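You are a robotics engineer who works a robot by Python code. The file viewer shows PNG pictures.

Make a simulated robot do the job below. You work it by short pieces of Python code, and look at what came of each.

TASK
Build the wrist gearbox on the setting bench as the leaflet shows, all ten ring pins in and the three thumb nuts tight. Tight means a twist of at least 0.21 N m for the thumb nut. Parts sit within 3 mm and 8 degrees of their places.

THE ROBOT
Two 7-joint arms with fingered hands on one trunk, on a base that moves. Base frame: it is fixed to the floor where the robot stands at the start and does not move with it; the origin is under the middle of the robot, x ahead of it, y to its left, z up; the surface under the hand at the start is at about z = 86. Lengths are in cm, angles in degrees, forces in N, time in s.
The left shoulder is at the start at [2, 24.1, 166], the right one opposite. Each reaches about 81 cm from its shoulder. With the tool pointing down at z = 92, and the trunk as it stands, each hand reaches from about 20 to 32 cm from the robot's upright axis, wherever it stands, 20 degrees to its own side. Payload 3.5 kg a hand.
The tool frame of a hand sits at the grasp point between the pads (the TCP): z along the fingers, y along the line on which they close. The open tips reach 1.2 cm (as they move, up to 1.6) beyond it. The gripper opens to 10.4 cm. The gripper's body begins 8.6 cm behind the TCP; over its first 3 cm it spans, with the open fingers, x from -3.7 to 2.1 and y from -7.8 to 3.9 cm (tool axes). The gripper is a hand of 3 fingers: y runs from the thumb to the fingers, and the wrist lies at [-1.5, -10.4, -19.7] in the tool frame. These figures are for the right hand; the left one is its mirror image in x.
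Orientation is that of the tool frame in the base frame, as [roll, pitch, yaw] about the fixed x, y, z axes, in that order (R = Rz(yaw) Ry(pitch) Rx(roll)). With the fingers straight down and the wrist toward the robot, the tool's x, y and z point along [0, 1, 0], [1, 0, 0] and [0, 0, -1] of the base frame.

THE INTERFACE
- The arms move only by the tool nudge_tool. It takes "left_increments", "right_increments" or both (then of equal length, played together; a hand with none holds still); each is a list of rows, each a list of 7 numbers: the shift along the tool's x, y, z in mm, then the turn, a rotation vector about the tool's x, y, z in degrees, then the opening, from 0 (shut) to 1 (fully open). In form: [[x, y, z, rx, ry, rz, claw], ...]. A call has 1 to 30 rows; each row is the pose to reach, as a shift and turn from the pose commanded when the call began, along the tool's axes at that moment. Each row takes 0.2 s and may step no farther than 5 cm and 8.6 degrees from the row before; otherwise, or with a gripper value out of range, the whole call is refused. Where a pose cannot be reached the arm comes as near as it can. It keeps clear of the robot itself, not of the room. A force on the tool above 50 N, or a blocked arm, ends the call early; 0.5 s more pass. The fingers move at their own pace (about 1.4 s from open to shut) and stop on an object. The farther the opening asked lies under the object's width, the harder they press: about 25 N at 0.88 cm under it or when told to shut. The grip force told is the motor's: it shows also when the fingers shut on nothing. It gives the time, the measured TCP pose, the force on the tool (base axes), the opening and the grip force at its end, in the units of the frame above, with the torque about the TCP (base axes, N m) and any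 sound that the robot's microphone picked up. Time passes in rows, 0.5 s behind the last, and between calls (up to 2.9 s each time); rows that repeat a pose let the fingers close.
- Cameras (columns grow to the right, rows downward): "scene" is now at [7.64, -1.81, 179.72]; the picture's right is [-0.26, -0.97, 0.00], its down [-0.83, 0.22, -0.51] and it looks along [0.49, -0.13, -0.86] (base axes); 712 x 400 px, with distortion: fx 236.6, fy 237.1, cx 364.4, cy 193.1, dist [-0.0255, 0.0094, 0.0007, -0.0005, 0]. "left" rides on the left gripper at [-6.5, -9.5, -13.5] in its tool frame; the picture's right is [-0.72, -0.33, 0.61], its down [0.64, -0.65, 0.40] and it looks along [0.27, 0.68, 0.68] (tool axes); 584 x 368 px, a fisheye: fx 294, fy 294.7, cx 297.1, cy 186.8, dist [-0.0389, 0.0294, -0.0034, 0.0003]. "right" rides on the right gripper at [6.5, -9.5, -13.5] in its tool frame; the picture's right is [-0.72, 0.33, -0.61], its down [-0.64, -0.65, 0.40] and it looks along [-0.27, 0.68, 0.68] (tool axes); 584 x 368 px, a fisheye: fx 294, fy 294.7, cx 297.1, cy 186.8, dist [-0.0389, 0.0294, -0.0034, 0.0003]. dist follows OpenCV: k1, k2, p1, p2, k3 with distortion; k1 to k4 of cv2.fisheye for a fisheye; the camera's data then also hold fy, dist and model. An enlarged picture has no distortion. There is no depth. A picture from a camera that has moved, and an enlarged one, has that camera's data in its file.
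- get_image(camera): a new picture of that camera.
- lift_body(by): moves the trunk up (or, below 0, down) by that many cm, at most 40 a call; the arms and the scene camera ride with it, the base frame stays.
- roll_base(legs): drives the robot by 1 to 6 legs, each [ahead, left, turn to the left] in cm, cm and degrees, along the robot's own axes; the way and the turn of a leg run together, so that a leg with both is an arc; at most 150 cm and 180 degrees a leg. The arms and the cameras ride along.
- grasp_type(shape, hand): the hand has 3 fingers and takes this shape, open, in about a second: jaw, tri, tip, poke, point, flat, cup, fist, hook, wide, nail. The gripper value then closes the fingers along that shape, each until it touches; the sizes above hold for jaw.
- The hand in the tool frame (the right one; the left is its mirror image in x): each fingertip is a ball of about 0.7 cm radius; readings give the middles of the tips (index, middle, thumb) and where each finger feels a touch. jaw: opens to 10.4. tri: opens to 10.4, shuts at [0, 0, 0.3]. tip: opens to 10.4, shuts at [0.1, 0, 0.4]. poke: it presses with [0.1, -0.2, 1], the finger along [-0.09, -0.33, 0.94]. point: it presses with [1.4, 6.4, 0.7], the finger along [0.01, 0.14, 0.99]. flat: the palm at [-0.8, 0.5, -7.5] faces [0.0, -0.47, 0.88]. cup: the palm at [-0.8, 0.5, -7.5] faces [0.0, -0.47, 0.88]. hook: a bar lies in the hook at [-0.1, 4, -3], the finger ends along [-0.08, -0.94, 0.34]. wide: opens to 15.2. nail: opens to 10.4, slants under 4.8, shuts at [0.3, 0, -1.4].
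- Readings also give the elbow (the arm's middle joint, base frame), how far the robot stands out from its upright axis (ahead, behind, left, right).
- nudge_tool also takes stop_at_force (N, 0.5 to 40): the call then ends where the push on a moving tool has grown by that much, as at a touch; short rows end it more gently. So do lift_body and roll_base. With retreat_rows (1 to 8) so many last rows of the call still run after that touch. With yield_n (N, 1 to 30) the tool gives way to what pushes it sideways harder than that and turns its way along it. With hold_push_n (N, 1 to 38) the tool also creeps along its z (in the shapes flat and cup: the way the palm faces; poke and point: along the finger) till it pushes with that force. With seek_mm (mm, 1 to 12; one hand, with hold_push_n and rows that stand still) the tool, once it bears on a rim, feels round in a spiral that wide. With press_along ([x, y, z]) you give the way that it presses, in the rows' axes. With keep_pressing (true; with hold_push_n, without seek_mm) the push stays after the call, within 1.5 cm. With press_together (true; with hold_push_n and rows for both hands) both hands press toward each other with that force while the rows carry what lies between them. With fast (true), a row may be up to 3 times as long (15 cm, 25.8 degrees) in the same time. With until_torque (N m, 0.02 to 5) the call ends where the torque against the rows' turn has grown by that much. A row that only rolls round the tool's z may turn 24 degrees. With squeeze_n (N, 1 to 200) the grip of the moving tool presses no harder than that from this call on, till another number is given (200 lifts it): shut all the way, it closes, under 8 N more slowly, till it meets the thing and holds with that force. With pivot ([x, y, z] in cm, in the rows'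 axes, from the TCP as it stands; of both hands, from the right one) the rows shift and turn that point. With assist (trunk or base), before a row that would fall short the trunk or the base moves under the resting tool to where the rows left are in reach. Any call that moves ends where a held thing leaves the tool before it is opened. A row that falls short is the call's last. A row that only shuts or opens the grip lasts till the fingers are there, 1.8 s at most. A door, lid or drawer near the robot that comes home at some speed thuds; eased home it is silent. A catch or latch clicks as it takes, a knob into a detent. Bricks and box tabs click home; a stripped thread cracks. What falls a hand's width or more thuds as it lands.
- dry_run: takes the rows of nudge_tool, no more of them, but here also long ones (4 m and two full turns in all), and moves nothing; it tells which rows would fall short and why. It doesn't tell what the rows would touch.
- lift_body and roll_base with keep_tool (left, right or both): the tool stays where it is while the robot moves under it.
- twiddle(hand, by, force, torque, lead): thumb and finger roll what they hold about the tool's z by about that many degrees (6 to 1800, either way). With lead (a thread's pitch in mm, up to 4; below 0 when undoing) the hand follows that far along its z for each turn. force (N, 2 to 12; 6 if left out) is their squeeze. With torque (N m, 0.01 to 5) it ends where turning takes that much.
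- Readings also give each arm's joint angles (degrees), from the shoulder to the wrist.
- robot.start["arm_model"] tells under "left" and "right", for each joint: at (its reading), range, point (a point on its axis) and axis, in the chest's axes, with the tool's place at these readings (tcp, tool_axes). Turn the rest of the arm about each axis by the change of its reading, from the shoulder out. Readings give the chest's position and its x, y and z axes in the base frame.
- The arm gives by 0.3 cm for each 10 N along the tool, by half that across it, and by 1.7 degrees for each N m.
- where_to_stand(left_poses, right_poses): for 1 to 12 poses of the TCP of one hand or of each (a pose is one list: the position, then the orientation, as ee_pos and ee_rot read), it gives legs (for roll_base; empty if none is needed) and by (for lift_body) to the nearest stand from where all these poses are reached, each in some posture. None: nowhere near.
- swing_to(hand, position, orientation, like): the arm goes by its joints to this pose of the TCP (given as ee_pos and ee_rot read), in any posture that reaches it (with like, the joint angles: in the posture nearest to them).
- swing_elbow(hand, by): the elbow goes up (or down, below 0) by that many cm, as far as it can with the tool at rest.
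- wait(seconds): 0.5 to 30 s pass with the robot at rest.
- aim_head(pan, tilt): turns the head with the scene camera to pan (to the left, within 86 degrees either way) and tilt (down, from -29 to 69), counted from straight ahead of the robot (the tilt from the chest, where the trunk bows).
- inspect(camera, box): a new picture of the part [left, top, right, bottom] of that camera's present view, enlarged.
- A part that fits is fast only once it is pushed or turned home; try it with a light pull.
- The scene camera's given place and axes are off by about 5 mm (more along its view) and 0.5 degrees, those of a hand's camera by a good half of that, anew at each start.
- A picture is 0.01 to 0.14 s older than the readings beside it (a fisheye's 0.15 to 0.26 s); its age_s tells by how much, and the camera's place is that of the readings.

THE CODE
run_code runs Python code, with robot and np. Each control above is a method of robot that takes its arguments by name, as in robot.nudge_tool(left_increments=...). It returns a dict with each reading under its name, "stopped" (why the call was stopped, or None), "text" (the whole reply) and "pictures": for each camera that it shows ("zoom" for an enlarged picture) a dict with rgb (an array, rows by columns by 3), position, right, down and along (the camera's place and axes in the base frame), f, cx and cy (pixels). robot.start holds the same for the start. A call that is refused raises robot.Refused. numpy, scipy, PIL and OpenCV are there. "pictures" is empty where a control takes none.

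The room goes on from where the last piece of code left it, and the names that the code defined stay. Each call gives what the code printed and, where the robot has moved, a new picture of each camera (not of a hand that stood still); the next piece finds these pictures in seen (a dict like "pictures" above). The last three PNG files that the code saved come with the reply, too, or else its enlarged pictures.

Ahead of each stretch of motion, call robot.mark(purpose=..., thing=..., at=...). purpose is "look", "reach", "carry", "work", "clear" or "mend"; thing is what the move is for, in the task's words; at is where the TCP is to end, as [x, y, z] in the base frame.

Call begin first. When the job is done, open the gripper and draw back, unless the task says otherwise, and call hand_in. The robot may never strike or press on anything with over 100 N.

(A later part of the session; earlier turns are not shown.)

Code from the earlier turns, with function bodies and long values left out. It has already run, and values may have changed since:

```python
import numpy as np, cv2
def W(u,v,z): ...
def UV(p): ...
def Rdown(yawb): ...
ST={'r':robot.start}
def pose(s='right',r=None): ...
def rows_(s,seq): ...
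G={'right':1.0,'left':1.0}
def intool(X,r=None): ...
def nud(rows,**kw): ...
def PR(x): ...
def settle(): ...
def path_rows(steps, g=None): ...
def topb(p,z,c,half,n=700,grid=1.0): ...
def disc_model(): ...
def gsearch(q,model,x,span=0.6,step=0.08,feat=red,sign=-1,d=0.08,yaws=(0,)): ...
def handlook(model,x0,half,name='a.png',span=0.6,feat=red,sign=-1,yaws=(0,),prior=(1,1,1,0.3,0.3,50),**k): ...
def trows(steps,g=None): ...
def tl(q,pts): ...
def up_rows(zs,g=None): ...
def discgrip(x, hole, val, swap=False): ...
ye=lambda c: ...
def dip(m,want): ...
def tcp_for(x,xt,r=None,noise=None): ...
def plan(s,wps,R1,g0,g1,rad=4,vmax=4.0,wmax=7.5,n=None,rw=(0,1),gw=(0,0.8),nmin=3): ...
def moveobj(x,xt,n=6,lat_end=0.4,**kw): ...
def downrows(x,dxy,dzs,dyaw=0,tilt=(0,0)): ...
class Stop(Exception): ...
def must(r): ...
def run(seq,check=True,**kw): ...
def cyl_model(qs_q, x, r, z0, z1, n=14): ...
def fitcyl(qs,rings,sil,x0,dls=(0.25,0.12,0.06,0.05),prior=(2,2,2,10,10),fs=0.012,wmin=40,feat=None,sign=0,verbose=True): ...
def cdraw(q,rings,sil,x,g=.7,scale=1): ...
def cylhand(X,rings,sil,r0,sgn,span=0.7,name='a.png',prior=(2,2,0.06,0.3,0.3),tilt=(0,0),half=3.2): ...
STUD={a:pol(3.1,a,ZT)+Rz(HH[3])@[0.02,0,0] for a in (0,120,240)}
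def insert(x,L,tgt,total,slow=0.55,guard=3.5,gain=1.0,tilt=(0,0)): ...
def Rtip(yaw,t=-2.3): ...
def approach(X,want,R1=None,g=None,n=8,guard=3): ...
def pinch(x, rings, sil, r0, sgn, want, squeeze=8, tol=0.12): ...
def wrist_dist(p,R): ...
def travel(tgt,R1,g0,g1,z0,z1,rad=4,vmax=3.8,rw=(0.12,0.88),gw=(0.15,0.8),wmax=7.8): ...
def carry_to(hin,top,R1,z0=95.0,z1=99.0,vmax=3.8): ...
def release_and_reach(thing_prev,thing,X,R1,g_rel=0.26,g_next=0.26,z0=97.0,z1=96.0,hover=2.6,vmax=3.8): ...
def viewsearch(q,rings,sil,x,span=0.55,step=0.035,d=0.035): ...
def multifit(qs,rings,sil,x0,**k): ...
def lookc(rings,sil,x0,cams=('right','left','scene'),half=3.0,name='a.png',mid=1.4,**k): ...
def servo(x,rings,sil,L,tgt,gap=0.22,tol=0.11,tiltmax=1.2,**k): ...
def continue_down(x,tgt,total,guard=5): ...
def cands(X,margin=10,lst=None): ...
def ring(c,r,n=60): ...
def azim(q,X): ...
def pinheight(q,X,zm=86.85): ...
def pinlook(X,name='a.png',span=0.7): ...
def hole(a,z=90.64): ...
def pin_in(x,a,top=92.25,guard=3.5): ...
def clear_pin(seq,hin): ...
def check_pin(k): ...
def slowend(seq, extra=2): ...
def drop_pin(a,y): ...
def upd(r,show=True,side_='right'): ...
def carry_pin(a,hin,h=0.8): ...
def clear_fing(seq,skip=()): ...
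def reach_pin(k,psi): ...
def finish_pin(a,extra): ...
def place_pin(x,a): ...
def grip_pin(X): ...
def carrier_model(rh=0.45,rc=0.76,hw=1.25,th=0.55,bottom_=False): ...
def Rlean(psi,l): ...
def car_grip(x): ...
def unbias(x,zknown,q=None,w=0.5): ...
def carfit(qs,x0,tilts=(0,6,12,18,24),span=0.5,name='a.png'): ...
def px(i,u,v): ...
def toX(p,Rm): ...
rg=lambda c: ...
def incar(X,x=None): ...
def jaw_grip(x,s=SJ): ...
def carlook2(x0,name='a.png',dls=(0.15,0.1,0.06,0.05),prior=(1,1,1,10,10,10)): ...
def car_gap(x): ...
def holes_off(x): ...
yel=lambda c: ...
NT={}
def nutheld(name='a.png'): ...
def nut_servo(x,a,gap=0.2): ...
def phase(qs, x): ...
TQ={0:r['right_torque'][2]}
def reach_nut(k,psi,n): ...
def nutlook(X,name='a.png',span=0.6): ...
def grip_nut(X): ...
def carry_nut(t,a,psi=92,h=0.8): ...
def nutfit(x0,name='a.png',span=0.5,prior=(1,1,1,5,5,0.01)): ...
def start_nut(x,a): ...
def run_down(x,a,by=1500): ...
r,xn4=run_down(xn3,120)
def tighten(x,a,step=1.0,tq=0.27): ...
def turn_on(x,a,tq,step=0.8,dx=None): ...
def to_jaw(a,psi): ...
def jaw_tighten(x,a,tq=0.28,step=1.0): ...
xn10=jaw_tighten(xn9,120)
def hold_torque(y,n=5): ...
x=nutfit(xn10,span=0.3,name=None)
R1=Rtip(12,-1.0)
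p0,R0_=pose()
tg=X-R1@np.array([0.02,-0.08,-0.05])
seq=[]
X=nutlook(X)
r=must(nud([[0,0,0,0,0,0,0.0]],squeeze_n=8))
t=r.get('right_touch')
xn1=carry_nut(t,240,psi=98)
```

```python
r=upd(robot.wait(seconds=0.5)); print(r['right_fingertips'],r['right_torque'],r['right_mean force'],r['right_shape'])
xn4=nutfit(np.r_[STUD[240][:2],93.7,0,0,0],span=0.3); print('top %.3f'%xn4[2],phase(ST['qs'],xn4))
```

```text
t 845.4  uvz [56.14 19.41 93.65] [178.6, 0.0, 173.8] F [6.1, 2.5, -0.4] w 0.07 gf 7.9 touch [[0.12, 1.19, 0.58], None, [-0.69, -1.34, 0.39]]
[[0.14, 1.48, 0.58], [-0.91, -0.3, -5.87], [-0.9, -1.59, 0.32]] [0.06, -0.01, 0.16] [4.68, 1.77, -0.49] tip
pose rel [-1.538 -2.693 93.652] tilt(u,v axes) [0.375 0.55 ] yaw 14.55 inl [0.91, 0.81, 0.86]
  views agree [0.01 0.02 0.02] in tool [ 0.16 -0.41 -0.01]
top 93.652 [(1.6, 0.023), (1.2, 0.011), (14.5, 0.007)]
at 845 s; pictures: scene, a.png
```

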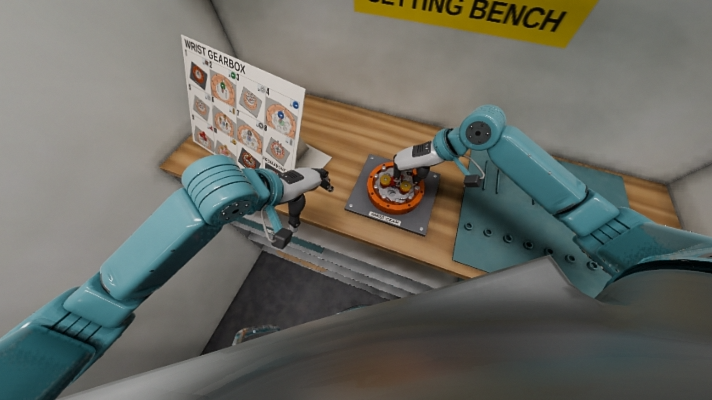

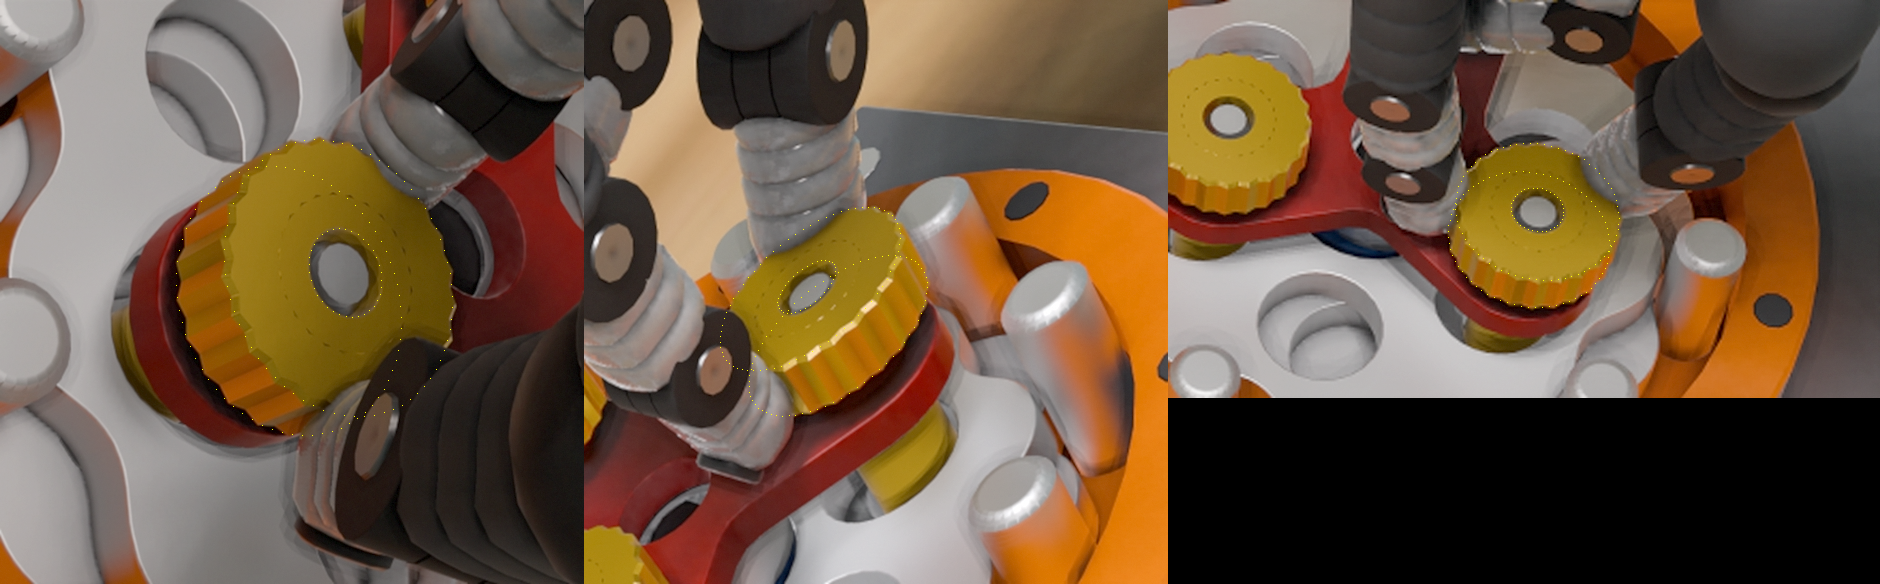

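```python
r=nud([[0,0,0,0,0,0,0.37]]); print(r['right_fingertips'],r['right_torque'])
if r['right_width']<3.0: raise Stop('fingers not open')
WJ=np.array([-0.24,0.03,-0.05])
def to_jaw(a,psi):
    R1=Rtip(psi,-1.5); top=np.r_[STUD[a][:2],93.66]; hov=top-R1@WJ+[0,0,3.0]
    seq=plan('right',[pose()[0]+[0,0,1.8],hov],R1,G['right'],G['right'],rad=0.8,vmax=1.2,wmax=6.5,rw=(0.3,1.0))
    must(run(seq)); upd(robot.grasp_type(shape='jaw',hand='right')); G['right']=1.0; settle()
    x=nutfit(np.r_[top,0,0,0],span=0.3,name=None)
    p0,R0_=pose(); tg=x[:3]-R1@(WJ+[0,0,0.03]); seq=[]
    for i,fz in enumerate([0.0,0.01,0.04,0.09,0.17,0.3,0.5,0.7,0.86,0.96,1.0]):
        fl=min(1,(i+1)/4); seq.append((np.r_[p0[:2]+(tg-p0)[:2]*fl,p0[2]+(tg-p0)[2]*fz],R1,max(0.35,1-0.22*(i+1))))
    r=run(seq,stop_at_force=3); settle(); print(r['right_fingertips'])
    x=nutfit(x,span=0.3); print('phase',phase(ST['qs'],x)); return x
xn5=to_jaw(240,104)
```

```text
t 847.6  uvz [56.18 19.29 93.76] [178.6, 0.1, 173.7] F [-0.6, 0.6, -0.4] w 4.07 gf 0.1 touch None
[[-0.02, 2.7, 0.4], [-0.89, -0.38, -4.67], [0.05, -2.85, 0.32]] [0.02, -0.03, -0.01]
t 848.9  uvz [55.62 18.9  96.69] [178.7, -0.1, 179.3] F [0.2, -0.9, -0.3] w 4.06 gf 0.0 touch None
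t 849.8  uvz [55.64 18.91 96.64] [178.7, -0.1, 179.3] F [0.3, -0.5, -1.0] w 9.54 gf 0.0 touch None
pose rel [-1.532 -2.689 93.653] tilt(u,v axes) [0.641 0.257] yaw 14.55 inl [0.96, 0.89, 0.94]
  views agree [0.03 0.01 0.02] in tool [-0.42 -0.08  2.99]
t 854.5  uvz [55.98 18.84 93.71] [178.7, -0.1, 179.3] F [0.3, 0.3, -0.3] w 3.68 gf 0.0 touch None
[[0.58, 2.55, 0.37], [-1.08, 2.52, 0.36], [-0.02, -2.7, 0.25]]
pose rel [-1.536 -2.693 93.667] tilt(u,v axes) [0.391 0.37 ] yaw 14.55 inl [0.92, 0.86, 0.89]
  views agree [0.03 0.02 0.02] in tool [-0.09  0.13  0.04]
phase [(3.1, 0.019), (3.1, 0.017), (4.7, 0.02)]
at 863 s; pictures: scene, right, a.png
```

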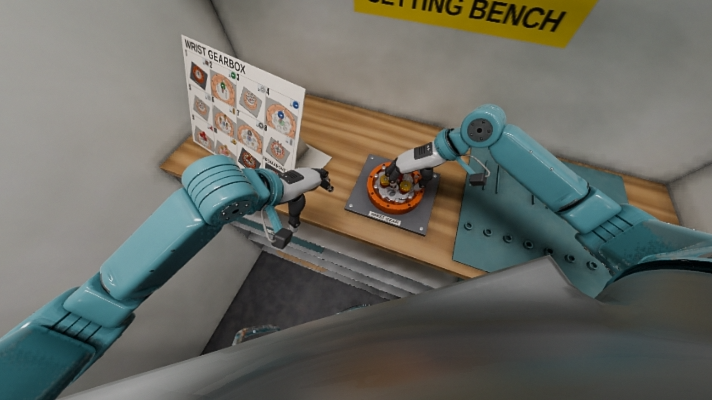

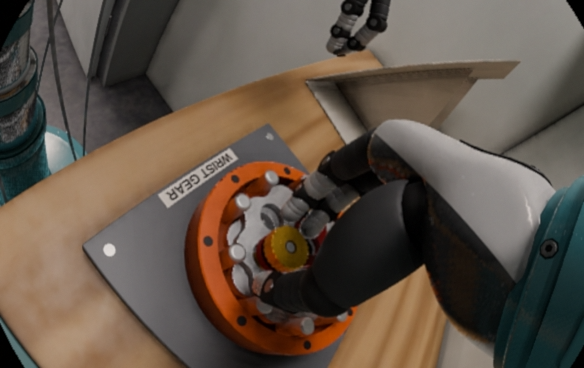

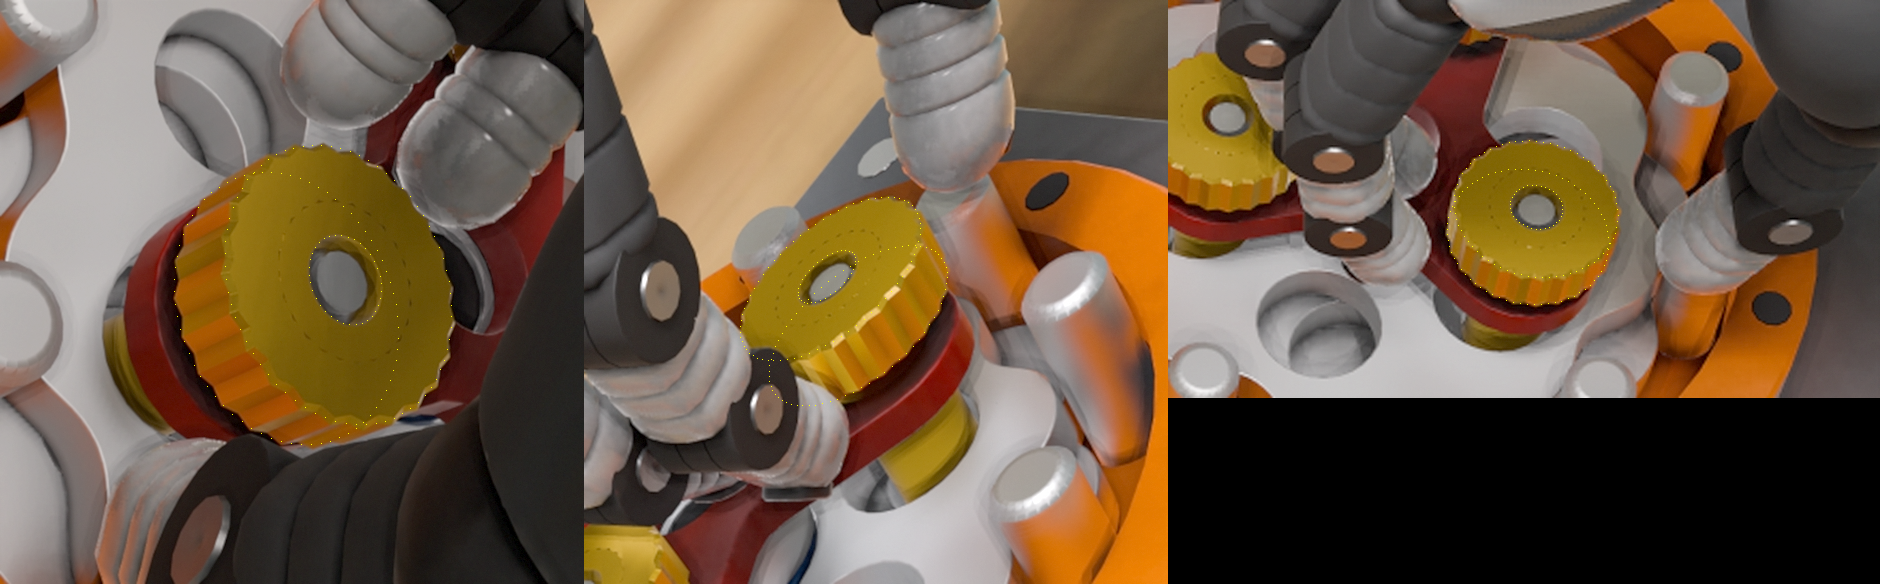

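```python
m=intool(xn5[:3])
r=must(nud([[0,0,0,0,0,0,0.0]],squeeze_n=200)); print(r['right_torque'])
if r['right_finger_force']<15 or not all(r['right_touch']): raise Stop('weak grip')
r=nud([[0,0,0,0,0,1.5*(i+1),0.0] for i in range(30)],until_torque=0.29,pivot=[float(m[0]),float(m[1]),0]); print(r['right_torque'])
TQ[240]=hold_torque(xn5,n=3)
xn6=nutfit(xn5,span=0.3); print('after',phase(ST['qs'],xn6),ST['r']['right_touch'])
```

```text
t 867.9  uvz [55.85 18.85 93.63] [178.7, -0.2, 179.3] F [-1.9, 0.8, 0.1] w 1.98 gf 25.0 touch [[0.44, 1.39, 0.36], [-0.93, 1.35, 0.26], [-0.09, -1.14, 0.27]]
[0.04, -0.01, -0.03]
t 876.7  uvz [55.26 19.44 93.49] [179.0, -1.6, 135.2] F [-8.4, 11.9, 0.3] w 1.82 gf 25.5 touch [[0.19, 0.98, 0.29], [-1.1, 1.49, 0.34], [-0.01, -0.95, 0.22]]
[0.02, 0.03, 0.15]
Tz [0.15, 0.14, 0.16] mean 0.150 about the stud 0.125 [-8.2 12.3  0.1]
pose rel [-1.534 -2.69  93.641] tilt(u,v axes) [-0.     0.654] yaw 14.55 inl [0.59, 0.68, 0.7]
  views agree [0.03 0.04 0.06] in tool [-0.89 -0.   -0.2 ]
after [(1.6, 0.011), (13.5, 0.01), (12.9, 0.011)] [[0.26, 0.82, 0.11], [-1.06, 1.56, 0.34], [-0.06, -0.87, 0.18]]
at 878 s; pictures: scene, right, a.png
```

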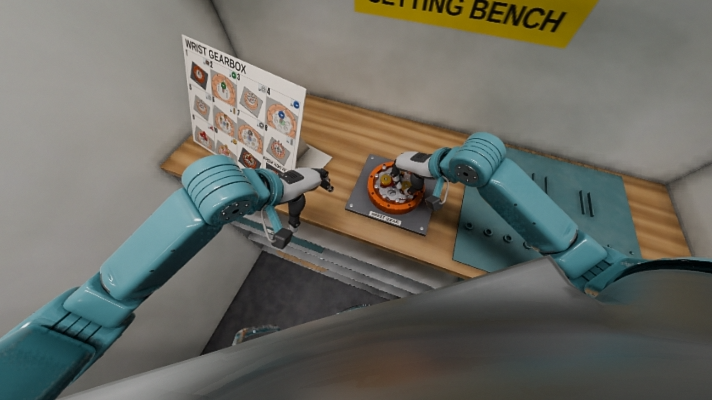

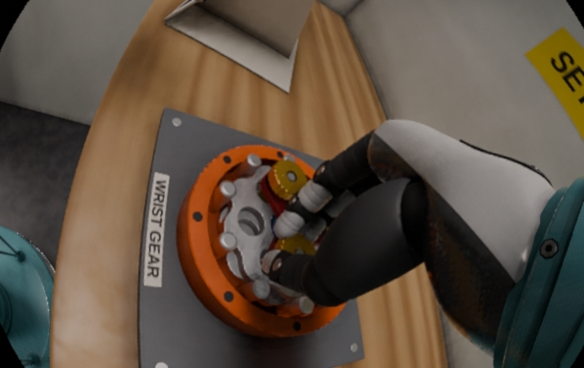

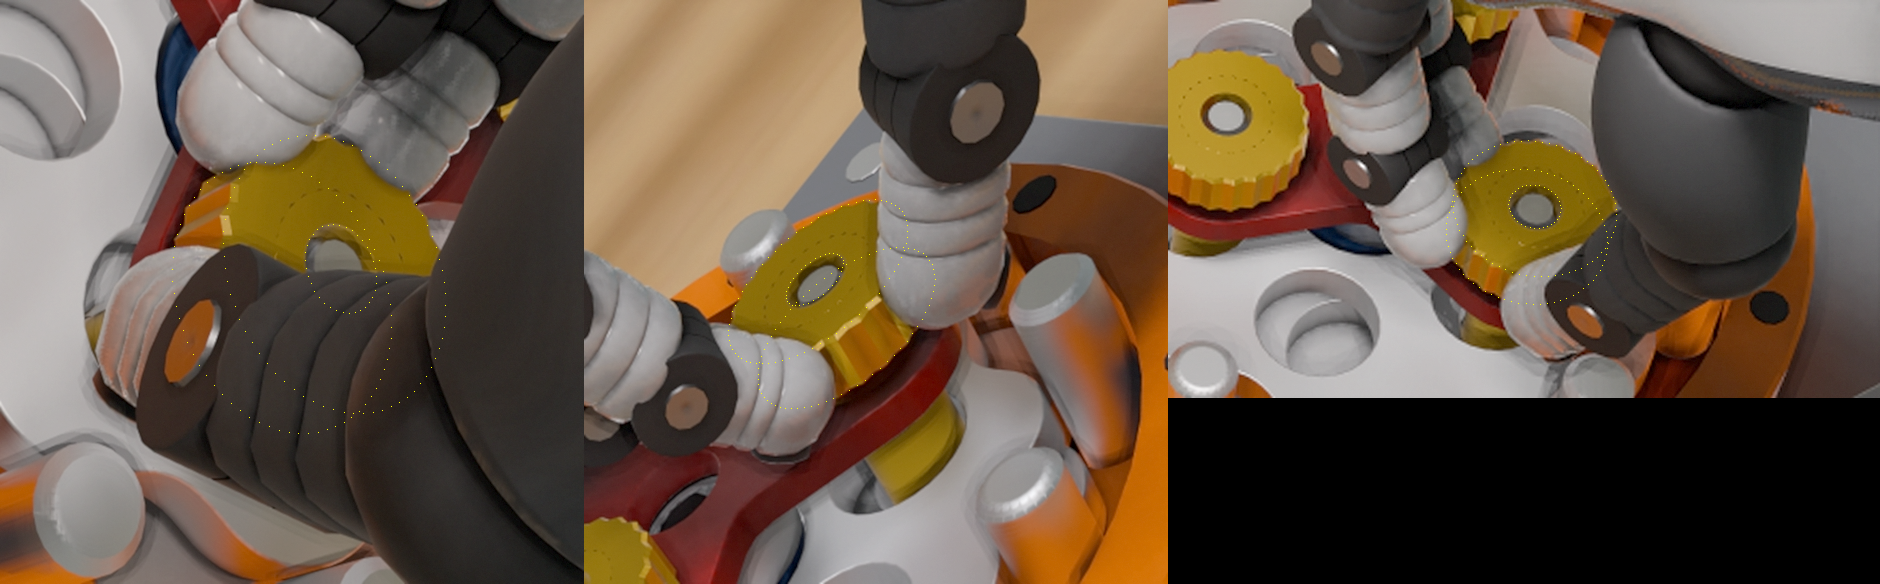

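```python
import inspect as _insp
print(WJ)
robot.mark(purpose='mend',thing='thumb nut 3',at=[float(v) for v in np.r_[STUD[240][:2],93.62]])
r=nud([[0,0,0,0,0,0,0.37]]); print(G)
settle()
xn7=nutfit(xn6,span=0.3); print(xn7, STUD[240], phase(ST['qs'],xn7))
print(ST['r']['right_fingertips'],ST['r']['right_mean force'],ST['r']['right_torque'])
```

```text
[-0.24  0.03 -0.05]
t 880.9  uvz [54.68 19.57 93.58] [178.9, -1.9, 135.7] F [0.0, 0.6, 0.5] w 4.12 gf 0.0 touch None
{'right': 0.37, 'left': 1.0}
pose rel [-1.536 -2.691 93.661] tilt(u,v axes) [0.447 0.358] yaw 14.55 inl [0.84, 0.93, 0.87]
  views agree [0.02 0.02 0.01] in tool [-1.49  0.16 -0.13]
[59.02   4.242 93.661  0.523  0.234 -0.   ] [59.028  4.247 93.592] [(14.3, 0.005), (13.9, 0.013), (0.4, 0.017)]
[[0.6, 2.75, 0.39], [-1.09, 2.62, 0.29], [-0.07, -2.67, 0.26]] [0.18, -0.17, 0.08] [-0.01, 0.01, 0.0]
at 881 s; pictures: scene, right, a.png
```

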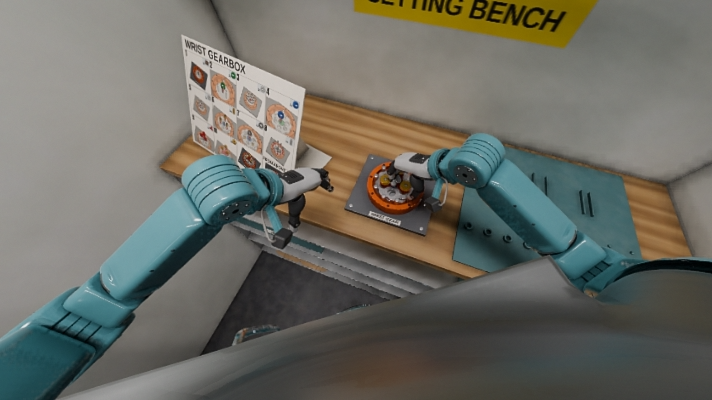

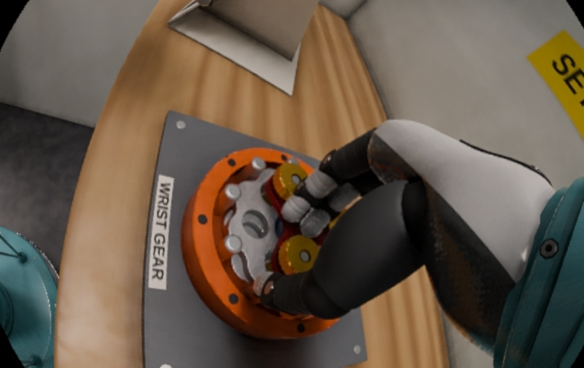

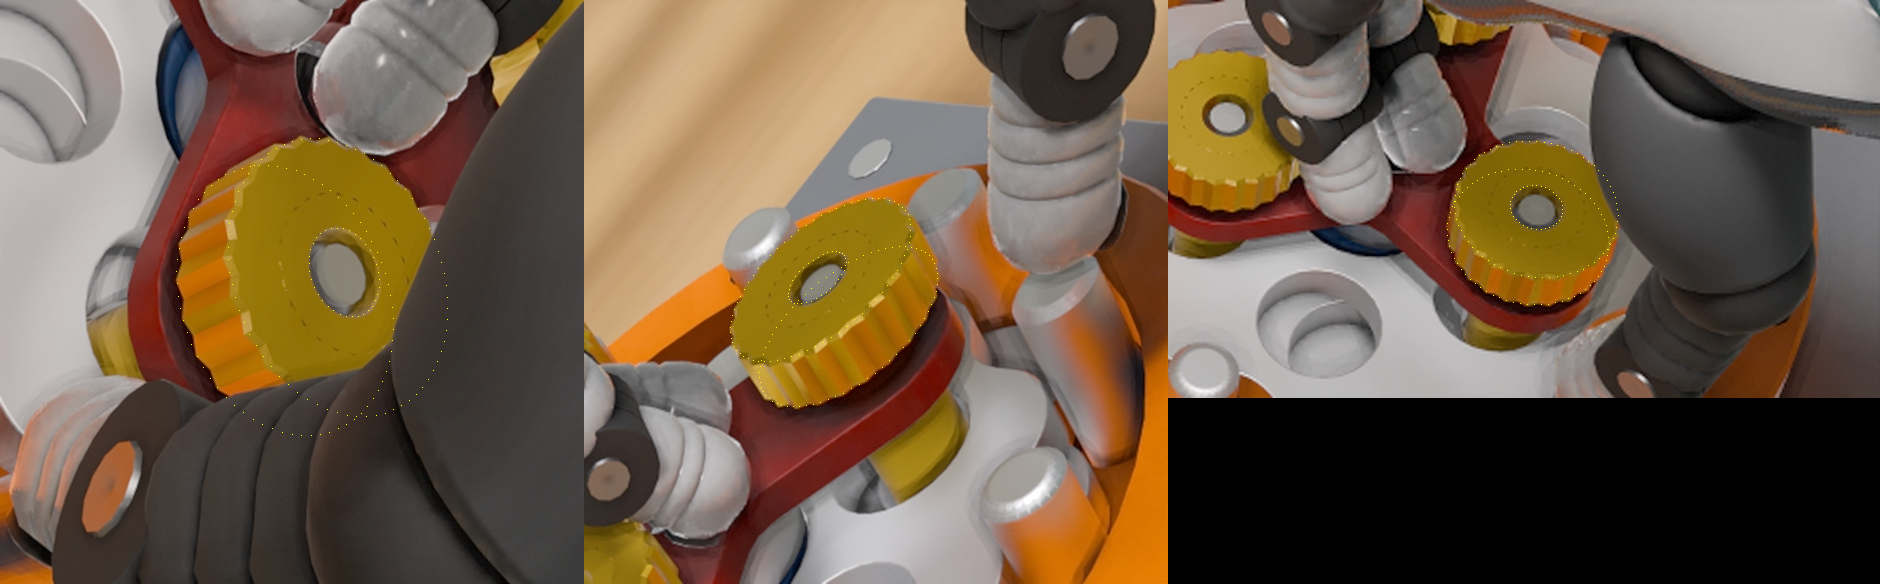

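```python
top=np.r_[xn7[:2],93.66]
R1=Rtip(88,-1.5); tg=top-R1@np.array([-0.10,0.03,-0.05])
p0,R0_=pose()
seq=plan('right',[tg],R1,0.37,0.35,vmax=0.5,wmax=6.0,rw=(0.15,1.0))
# clearance of the tips from the three nuts along the way
tips=np.array(ST['r']['right_fingertips'])
for p,R,g in seq:
    P=p+tips@R.T
    print(np.round([[np.linalg.norm(t[:2]-STUD[a][:2])-2.05 for t in P] for a in (240,0,120)],2).tolist(), round(P[:,2].min()-0.7,2))
r=run(seq,stop_at_force=4); settle()
xn8=nutfit(xn7,span=0.3); print(phase(ST['qs'],xn8))
print(ST['r']['right_fingertips'],ST['r']['right_mean force'],ST['r']['right_torque'],ST['r']['right_joint angles'])
```

```text
[[1.25, 0.44, 1.1], [3.12, 1.71, 6.46], [0.11, 1.14, 5.55]] 92.56
[[1.16, 0.45, 0.98], [2.98, 1.56, 6.33], [0.16, 1.24, 5.58]] 92.57
[[1.12, 0.55, 0.8], [3.0, 1.5, 6.09], [0.21, 1.17, 5.66]] 92.57
[[1.06, 0.63, 0.67], [3.07, 1.49, 5.84], [0.28, 1.09, 5.75]] 92.57
[[0.99, 0.69, 0.6], [3.14, 1.5, 5.58], [0.39, 1.01, 5.84]] 92.57
[[0.88, 0.72, 0.59], [3.19, 1.53, 5.34], [0.52, 0.97, 5.93]] 92.57
[[0.79, 0.72, 0.63], [3.21, 1.53, 5.18], [0.62, 0.96, 6.0]] 92.58
[[0.76, 0.72, 0.65], [3.21, 1.53, 5.15], [0.64, 0.96, 6.01]] 92.58
t 883.5  uvz [56.93 18.34 93.67] [179.0, 0.4, 161.9] F [0.1, 0.2, -0.2] w 3.88 gf 0.0 touch None
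pose rel [-1.539 -2.692 93.65 ] tilt(u,v axes) [0.174 0.547] yaw 14.55 inl [0.92, 0.92, 0.92]
  views agree [0.02 0.01 0.03] in tool [0.95 0.6  0.01]
[(14.2, 0.022), (14.4, 0.022), (13.2, 0.023)]
[[0.6, 2.61, 0.46], [-1.1, 2.49, 0.27], [-0.07, -2.67, 0.26]] [0.19, 0.3, 0.02] [0.01, -0.02, 0.0] [12.7, 44.7, -20.5, 118.0, 57.4, -67.6, -17.7]
at 884 s; pictures: scene, right, a.png
```

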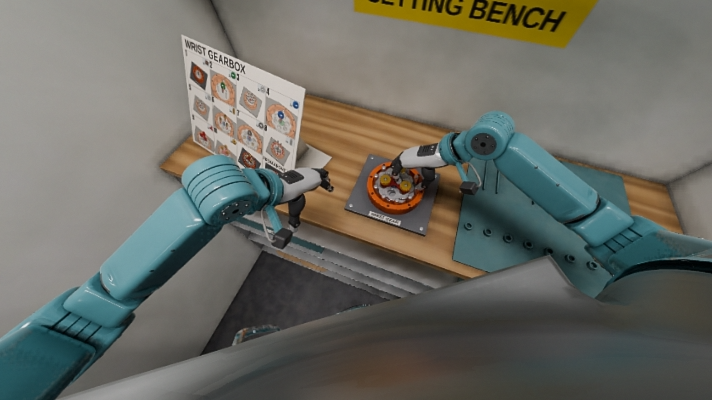

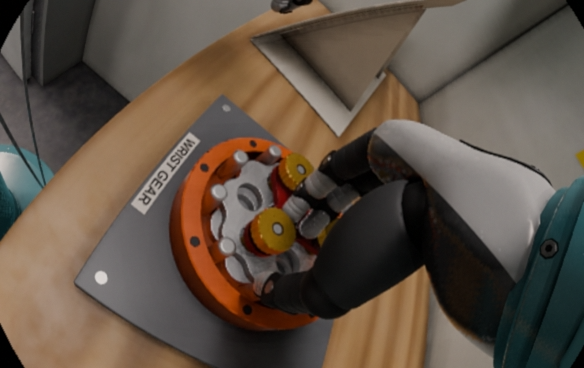

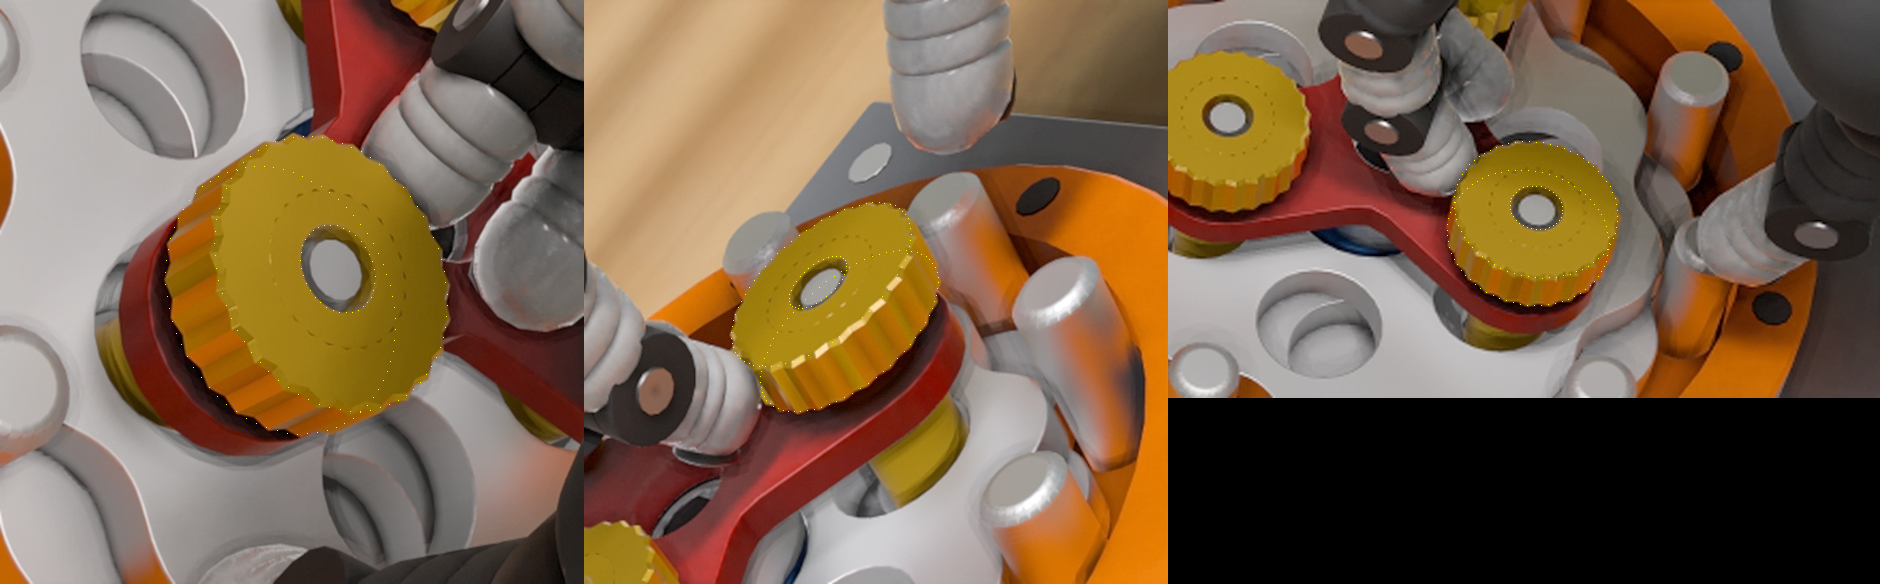

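```python
d=intool(xn8[:3])-np.array([-0.12,0.03,-0.05]); print(d)
r=nud(trows([d*0.3,d*0.7,d*0.95,d]),stop_at_force=4); settle()
xn9=nutfit(xn8,span=0.3); print(phase(ST['qs'],xn9))
print(UV(pose()[0]),ST['r']['right_fingertips'],ST['r']['right_mean force'],ST['r']['right_torque'],ST['r']['right_joint angles'])
```

```text
[1.065 0.567 0.063]
t 885.1  uvz [55.92 18.88 93.51] [179.0, 0.5, 161.9] F [0.0, 0.4, -0.5] w 3.87 gf 0.1 touch None
pose rel [-1.537 -2.687 93.662] tilt(u,v axes) [0.369 0.352] yaw 14.55 inl [0.92, 0.9, 0.92]
  views agree [0.02 0.02 0.02] in tool [-0.11  0.1  -0.14]
[(14.8, 0.021), (13.1, 0.02), (13.4, 0.022)]
[55.932 18.899 93.52 ] [[0.6, 2.61, 0.46], [-1.1, 2.49, 0.27], [-0.07, -2.67, 0.26]] [-0.46, -0.07, 0.35] [-0.03, 0.01, 0.0] [12.6, 43.7, -21.6, 119.4, 55.3, -68.1, -15.9]
at 886 s; pictures: scene, right, a.png
```

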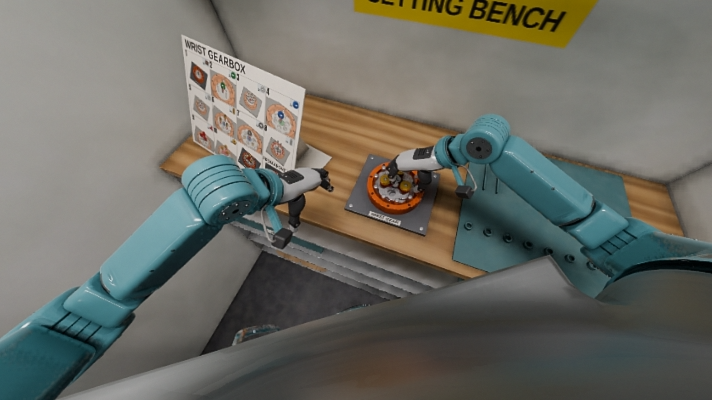

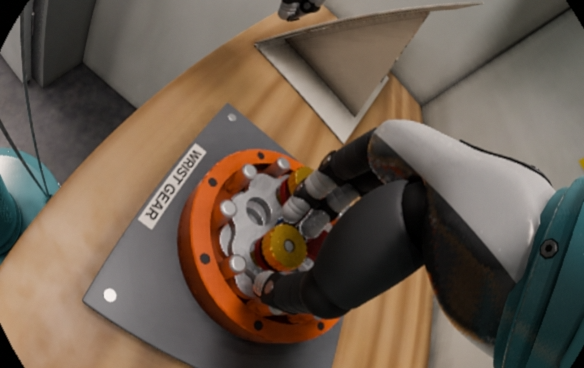

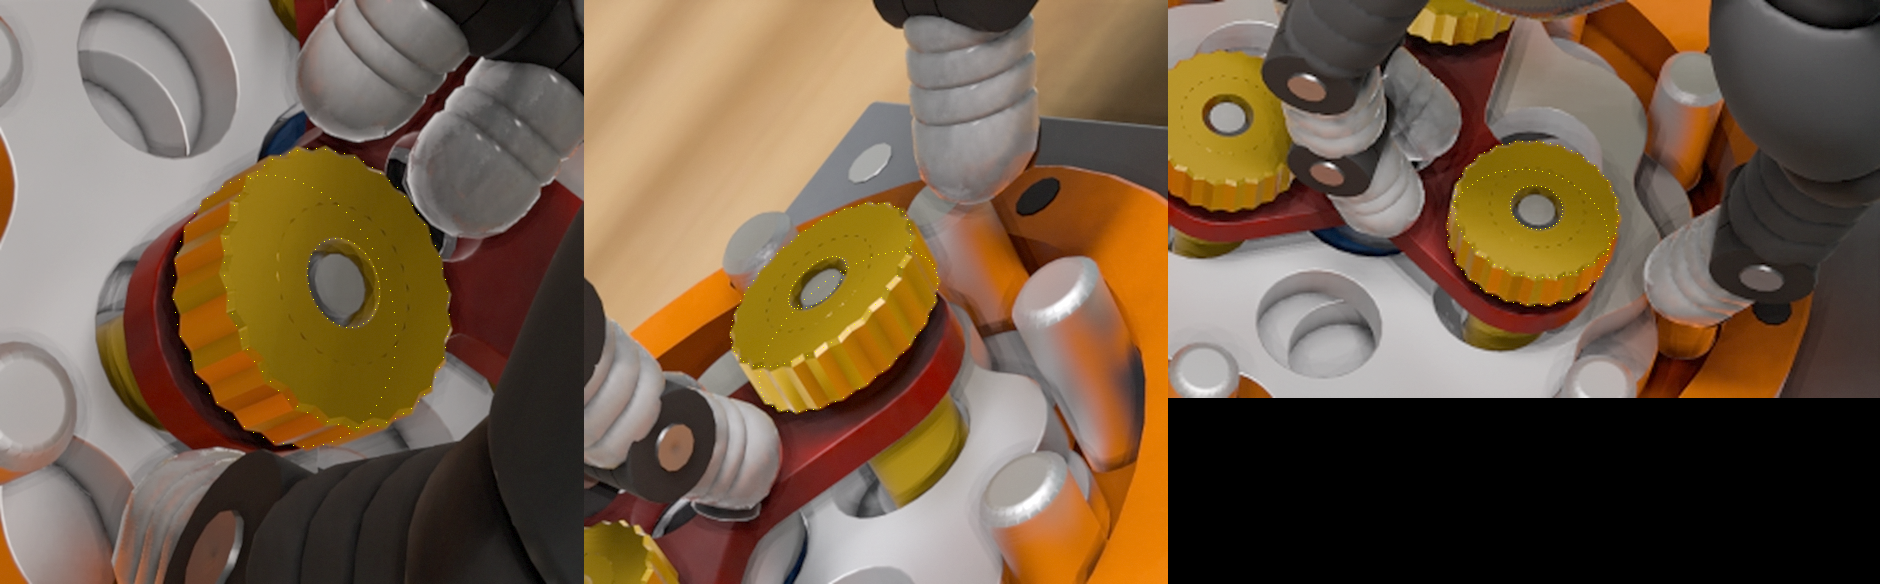

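```python
robot.mark(purpose='work',thing='thumb nut 3',at=[float(v) for v in pose()[0]])
r=must(nud([[0,0.4,-0.6,0,0,0,0.0]],squeeze_n=200)); t0=r['right_torque'][2]
print('gripped',r['right_finger_force'],r['right_touch'],r['right_ft_force'],r['right_torque'],r['right_fingertips'])
if r['right_finger_force']<15 or not all(r['right_touch']): raise Stop('weak grip')
m=intool(xn9[:3]); print(m)
r=nud([[0,0,0,0,0,1.5*(i+1),0.0] for i in range(16)],until_torque=0.26,pivot=[-0.1,0.05,0]); print(r['right_torque'],r['right_ft_force'],r['right_fingertips'])
r=settle(); print(r['right_torque'],r['right_mean force'],r['right_touch'])
xn10=nutfit(xn9,span=0.3); print(phase(ST['qs'],xn10))
print('about the stud',r['right_torque'][2]+np.cross((pose()[0]-xn10[:3])/100,r['right_mean force'])[2])
```

```text
t 886.9  uvz [56.02 18.92 93.66] [178.9, 0.5, 161.9] F [-0.9, 1.1, -0.5] w 2.21 gf 17.3 touch [[0.54, 1.25, 0.39], [-0.83, 1.31, 0.4], [-0.12, -1.21, 0.28]]
gripped 17.3 [[0.54, 1.25, 0.39], [-0.83, 1.31, 0.4], [-0.12, -1.21, 0.28]] [-0.9, 1.1, -0.5] [0.03, -0.03, -0.02] [[0.6, 1.68, 0.45], [-1.12, 1.66, 0.5], [0.12, -1.77, 0.25]]
[-0.021  0.066 -0.   ]
t 891.3 stopped in row 13 (right hand): the torque grew by the amount asked; the commanded pose is now the measured one uvz [55.75 19.2  93.63] [178.9, 0.1, 145.2] F [-0.2, 0.1, 0.0] w 1.84 gf 24.9 touch [[0.37, 1.21, 0.41], [-0.82, 1.24, 0.35], [0.11, -1.36, 0.35]]
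  >> stopped in row 13 (right hand): the torque grew by the amount asked; the commanded pose is now the measured one
[-0.01, -0.04, 0.24] [-0.2, 0.1, 0.0] [[0.62, 1.62, 0.21], [-0.98, 1.64, 0.34], [0.11, -1.68, 0.25]]
[-0.01, -0.03, 0.26] [-1.16, 0.09, 0.71] [[0.49, 1.19, 0.31], [-0.84, 1.14, 0.38], [0.11, -1.32, 0.28]]
pose rel [-1.524 -2.694 93.633] tilt(u,v axes) [-0.057  0.469] yaw 14.55 inl [0.75, 0.77, 0.84]
  views agree [0.03 0.02 0.04] in tool [-0.37 -0.1  -0.  ]
[(13.7, 0.013), (12.8, 0.01), (12.3, 0.017)]
about the stud 0.2631931270905679
at 892 s; pictures: scene, right, a.png
```

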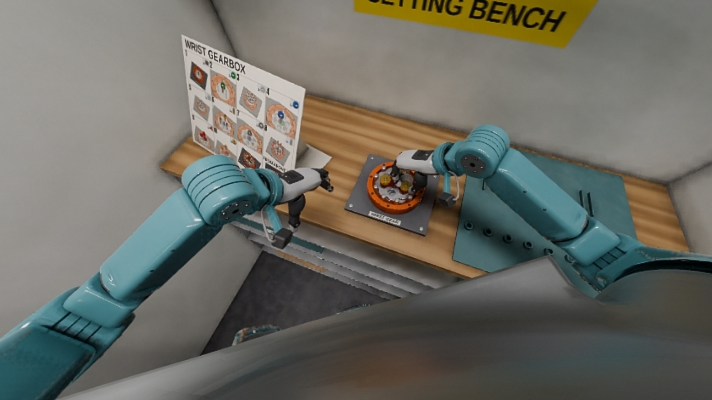

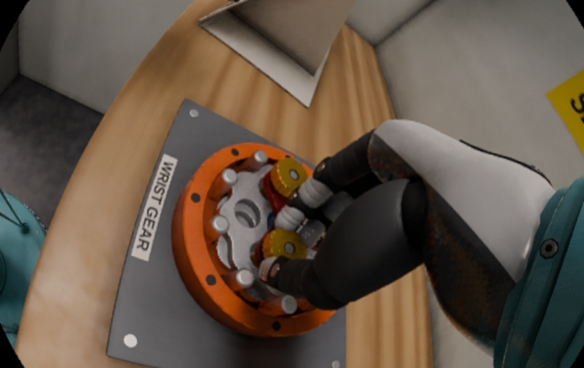

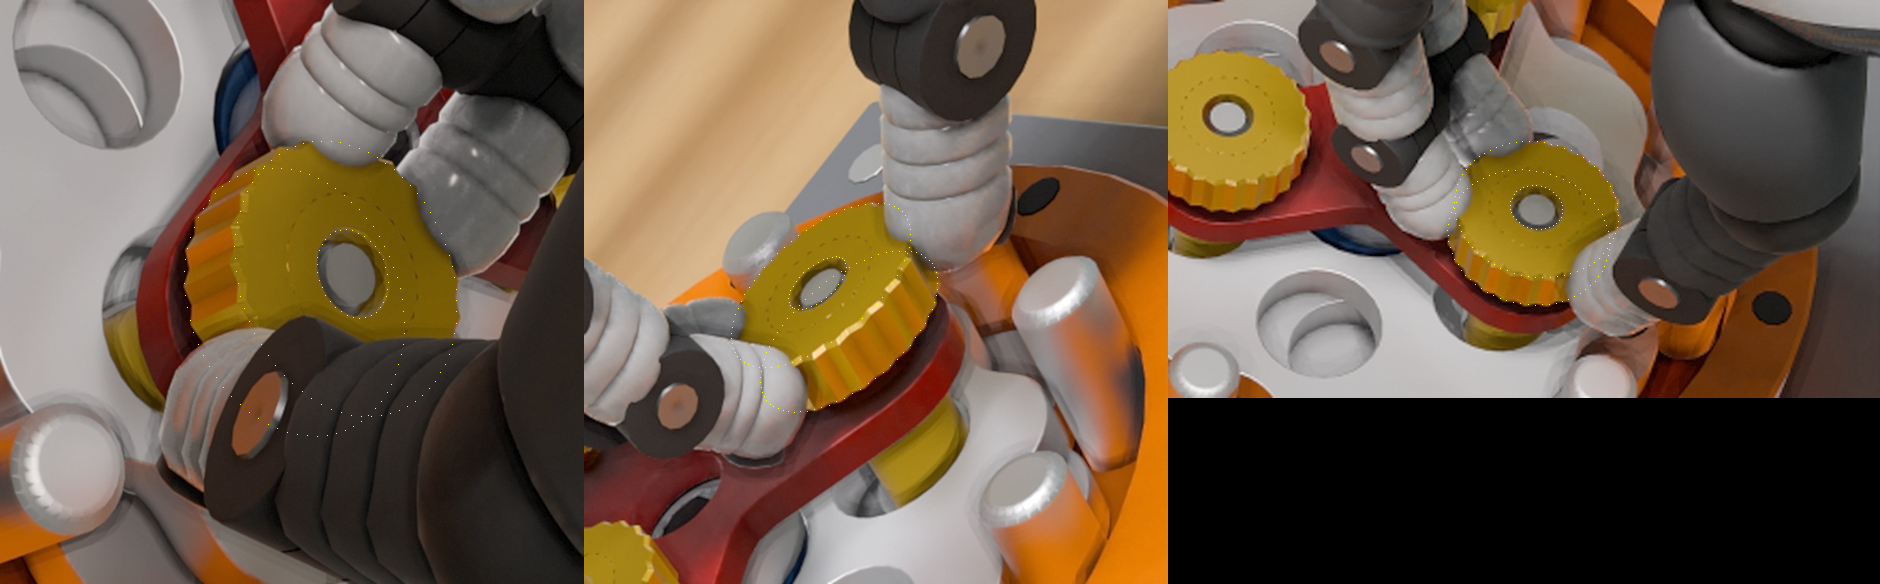

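```python
TQ[240]=hold_torque(xn10,n=3); print(TQ)
print(ST['r']['right_fingertips'], UV(pose()[0]))
```

```text
Tz [0.25, 0.23, 0.21] mean 0.230 about the stud 0.232 [-1.   0.2 -0.2]
{0: 0.27, 120: np.float64(0.265962010552734), 240: np.float64(0.23237348452322873)}
[[0.62, 1.62, 0.21], [-0.98, 1.64, 0.34], [0.11, -1.68, 0.25]] [55.738 19.21  93.63 ]
at 893 s; pictures: scene
```

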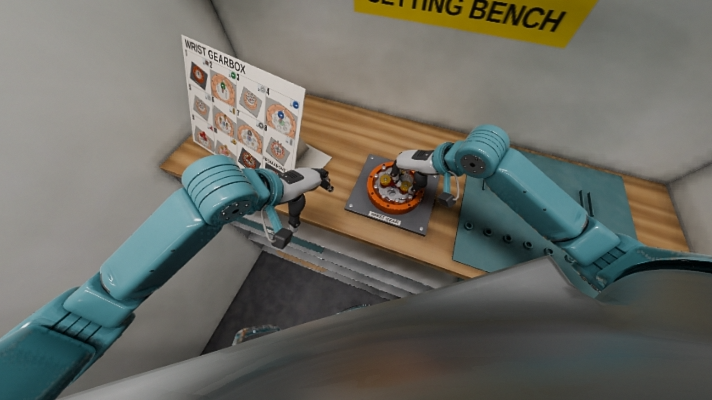

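```python
r=nud([[-0.08*(i+1),0,0,0,0,1.2*(i+1),0.0] for i in range(6)],until_torque=0.10,pivot=[-0.3,0.0,0]); print(r['right_torque'],r['right_ft_force'],r['right_fingertips'])
xn11=nutfit(xn10,span=0.3); print(phase(ST['qs'],xn11))
TQ[240]=hold_torque(xn11,n=3)
```

```text
t 895.5  uvz [55.73 19.25 93.63] [179.0, -0.5, 138.4] F [-1.6, 1.7, 0.2] w 1.83 gf 25.3 touch [[0.43, 1.15, 0.28], [-0.78, 1.24, 0.33], [0.03, -1.25, 0.31]]
[-0.01, 0.03, 0.3] [-1.6, 1.7, 0.2] [[0.62, 1.41, 0.31], [-0.98, 1.64, 0.34], [0.15, -1.82, 0.24]]
pose rel [-1.525 -2.695 93.63 ] tilt(u,v axes) [-0.354  0.805] yaw 14.55 inl [0.74, 0.81, 0.85]
  views agree [0.02 0.02 0.03] in tool [-0.42 -0.09 -0.01]
[(9.7, 0.019), (8.6, 0.011), (9.1, 0.025)]
Tz [0.35, 0.33, 0.29] mean 0.323 about the stud 0.324 [-2.5  1.8 -0.1]
at 897 s; pictures: scene, right, a.png
```

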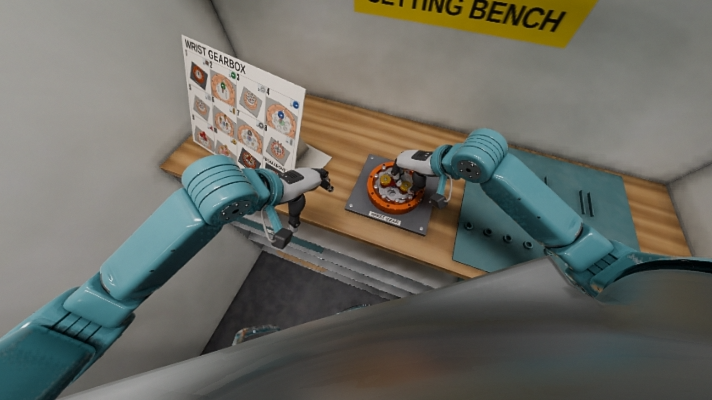

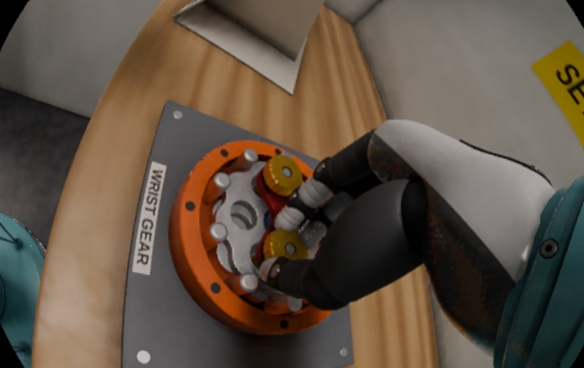

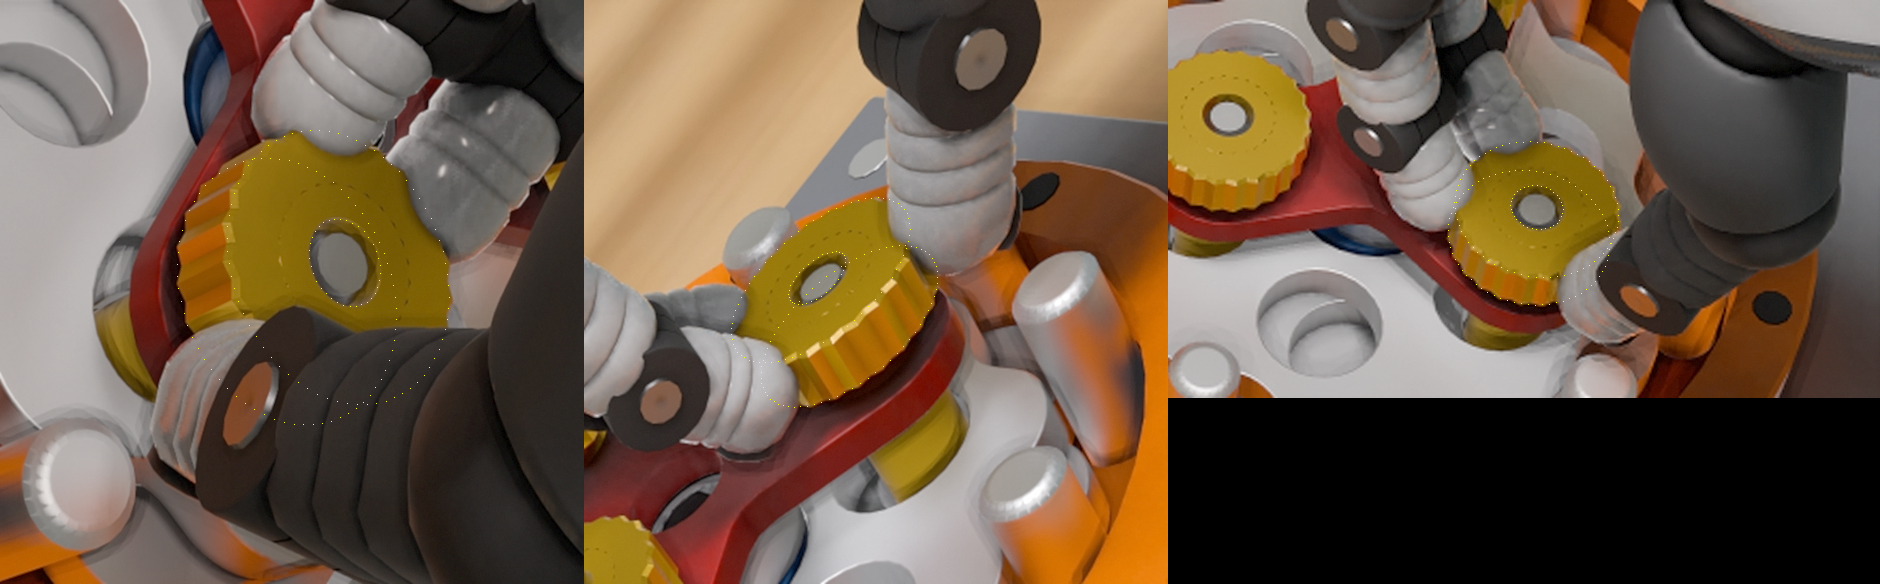

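```python
p0,R0_=pose(); tg=W(48,3,103); R1=Rdown(25)
robot.mark(purpose='clear',thing='thumb nut 3',at=[float(v) for v in tg])
seq=plan('right',[p0+[0,0,7.5],tg],R1,0.37,1.0,rad=4,vmax=3.0,wmax=6.0,rw=(0.2,1.0),gw=(0.2,0.8))
seq=[(p0,R0_,0.37)]+seq
for p,R,g in seq: print(np.round(UV(p),1),round(g,2),round(wrist_dist(p,R),1))
print(robot.dry_run(right_increments=rows_('right',seq))['text'])
SEQ=seq
```

```text
[55.8 19.1 93.6] 0.37 31.3
[55.8 19.1 94. ] 0.37 31.1
[55.8 19.1 95.6] 0.37 30.3
[55.8 19.  98.1] 0.37 29.1
[ 55.2  18.  100.5] 0.44 26.8
[ 54.2  15.8 101.5] 0.57 24.1
[ 53.   13.4 101.8] 0.71 21.5
[ 51.9  11.  102.1] 0.85 19.0
[ 50.7   8.6 102.3] 0.96 16.7
[ 49.5   6.2 102.6] 1.0 14.6
[ 48.6   4.3 102.9] 1.0 13.1
[ 48.1   3.2 103. ] 1.0 12.4
[ 48.   3. 103.] 1.0 12.2
right hand would fall short: row 7, 8, 9, 10, 11, 12, 13 (row 7: joint 4 at its end (1 is at the shoulder); short by 2.3 cm and 5.0 degrees; the last pose is in reach with the trunk moved by 15.0 cm; with assist the robot looks for a place from which the rows are in reach)
right fingertips at the last pose, as now bent (base frame): [[48.5, -8.2, 102.7], [48.9, -10.0, 102.7], [45.3, -9.3, 102.7]]
at 897 s; pictures: scene
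```

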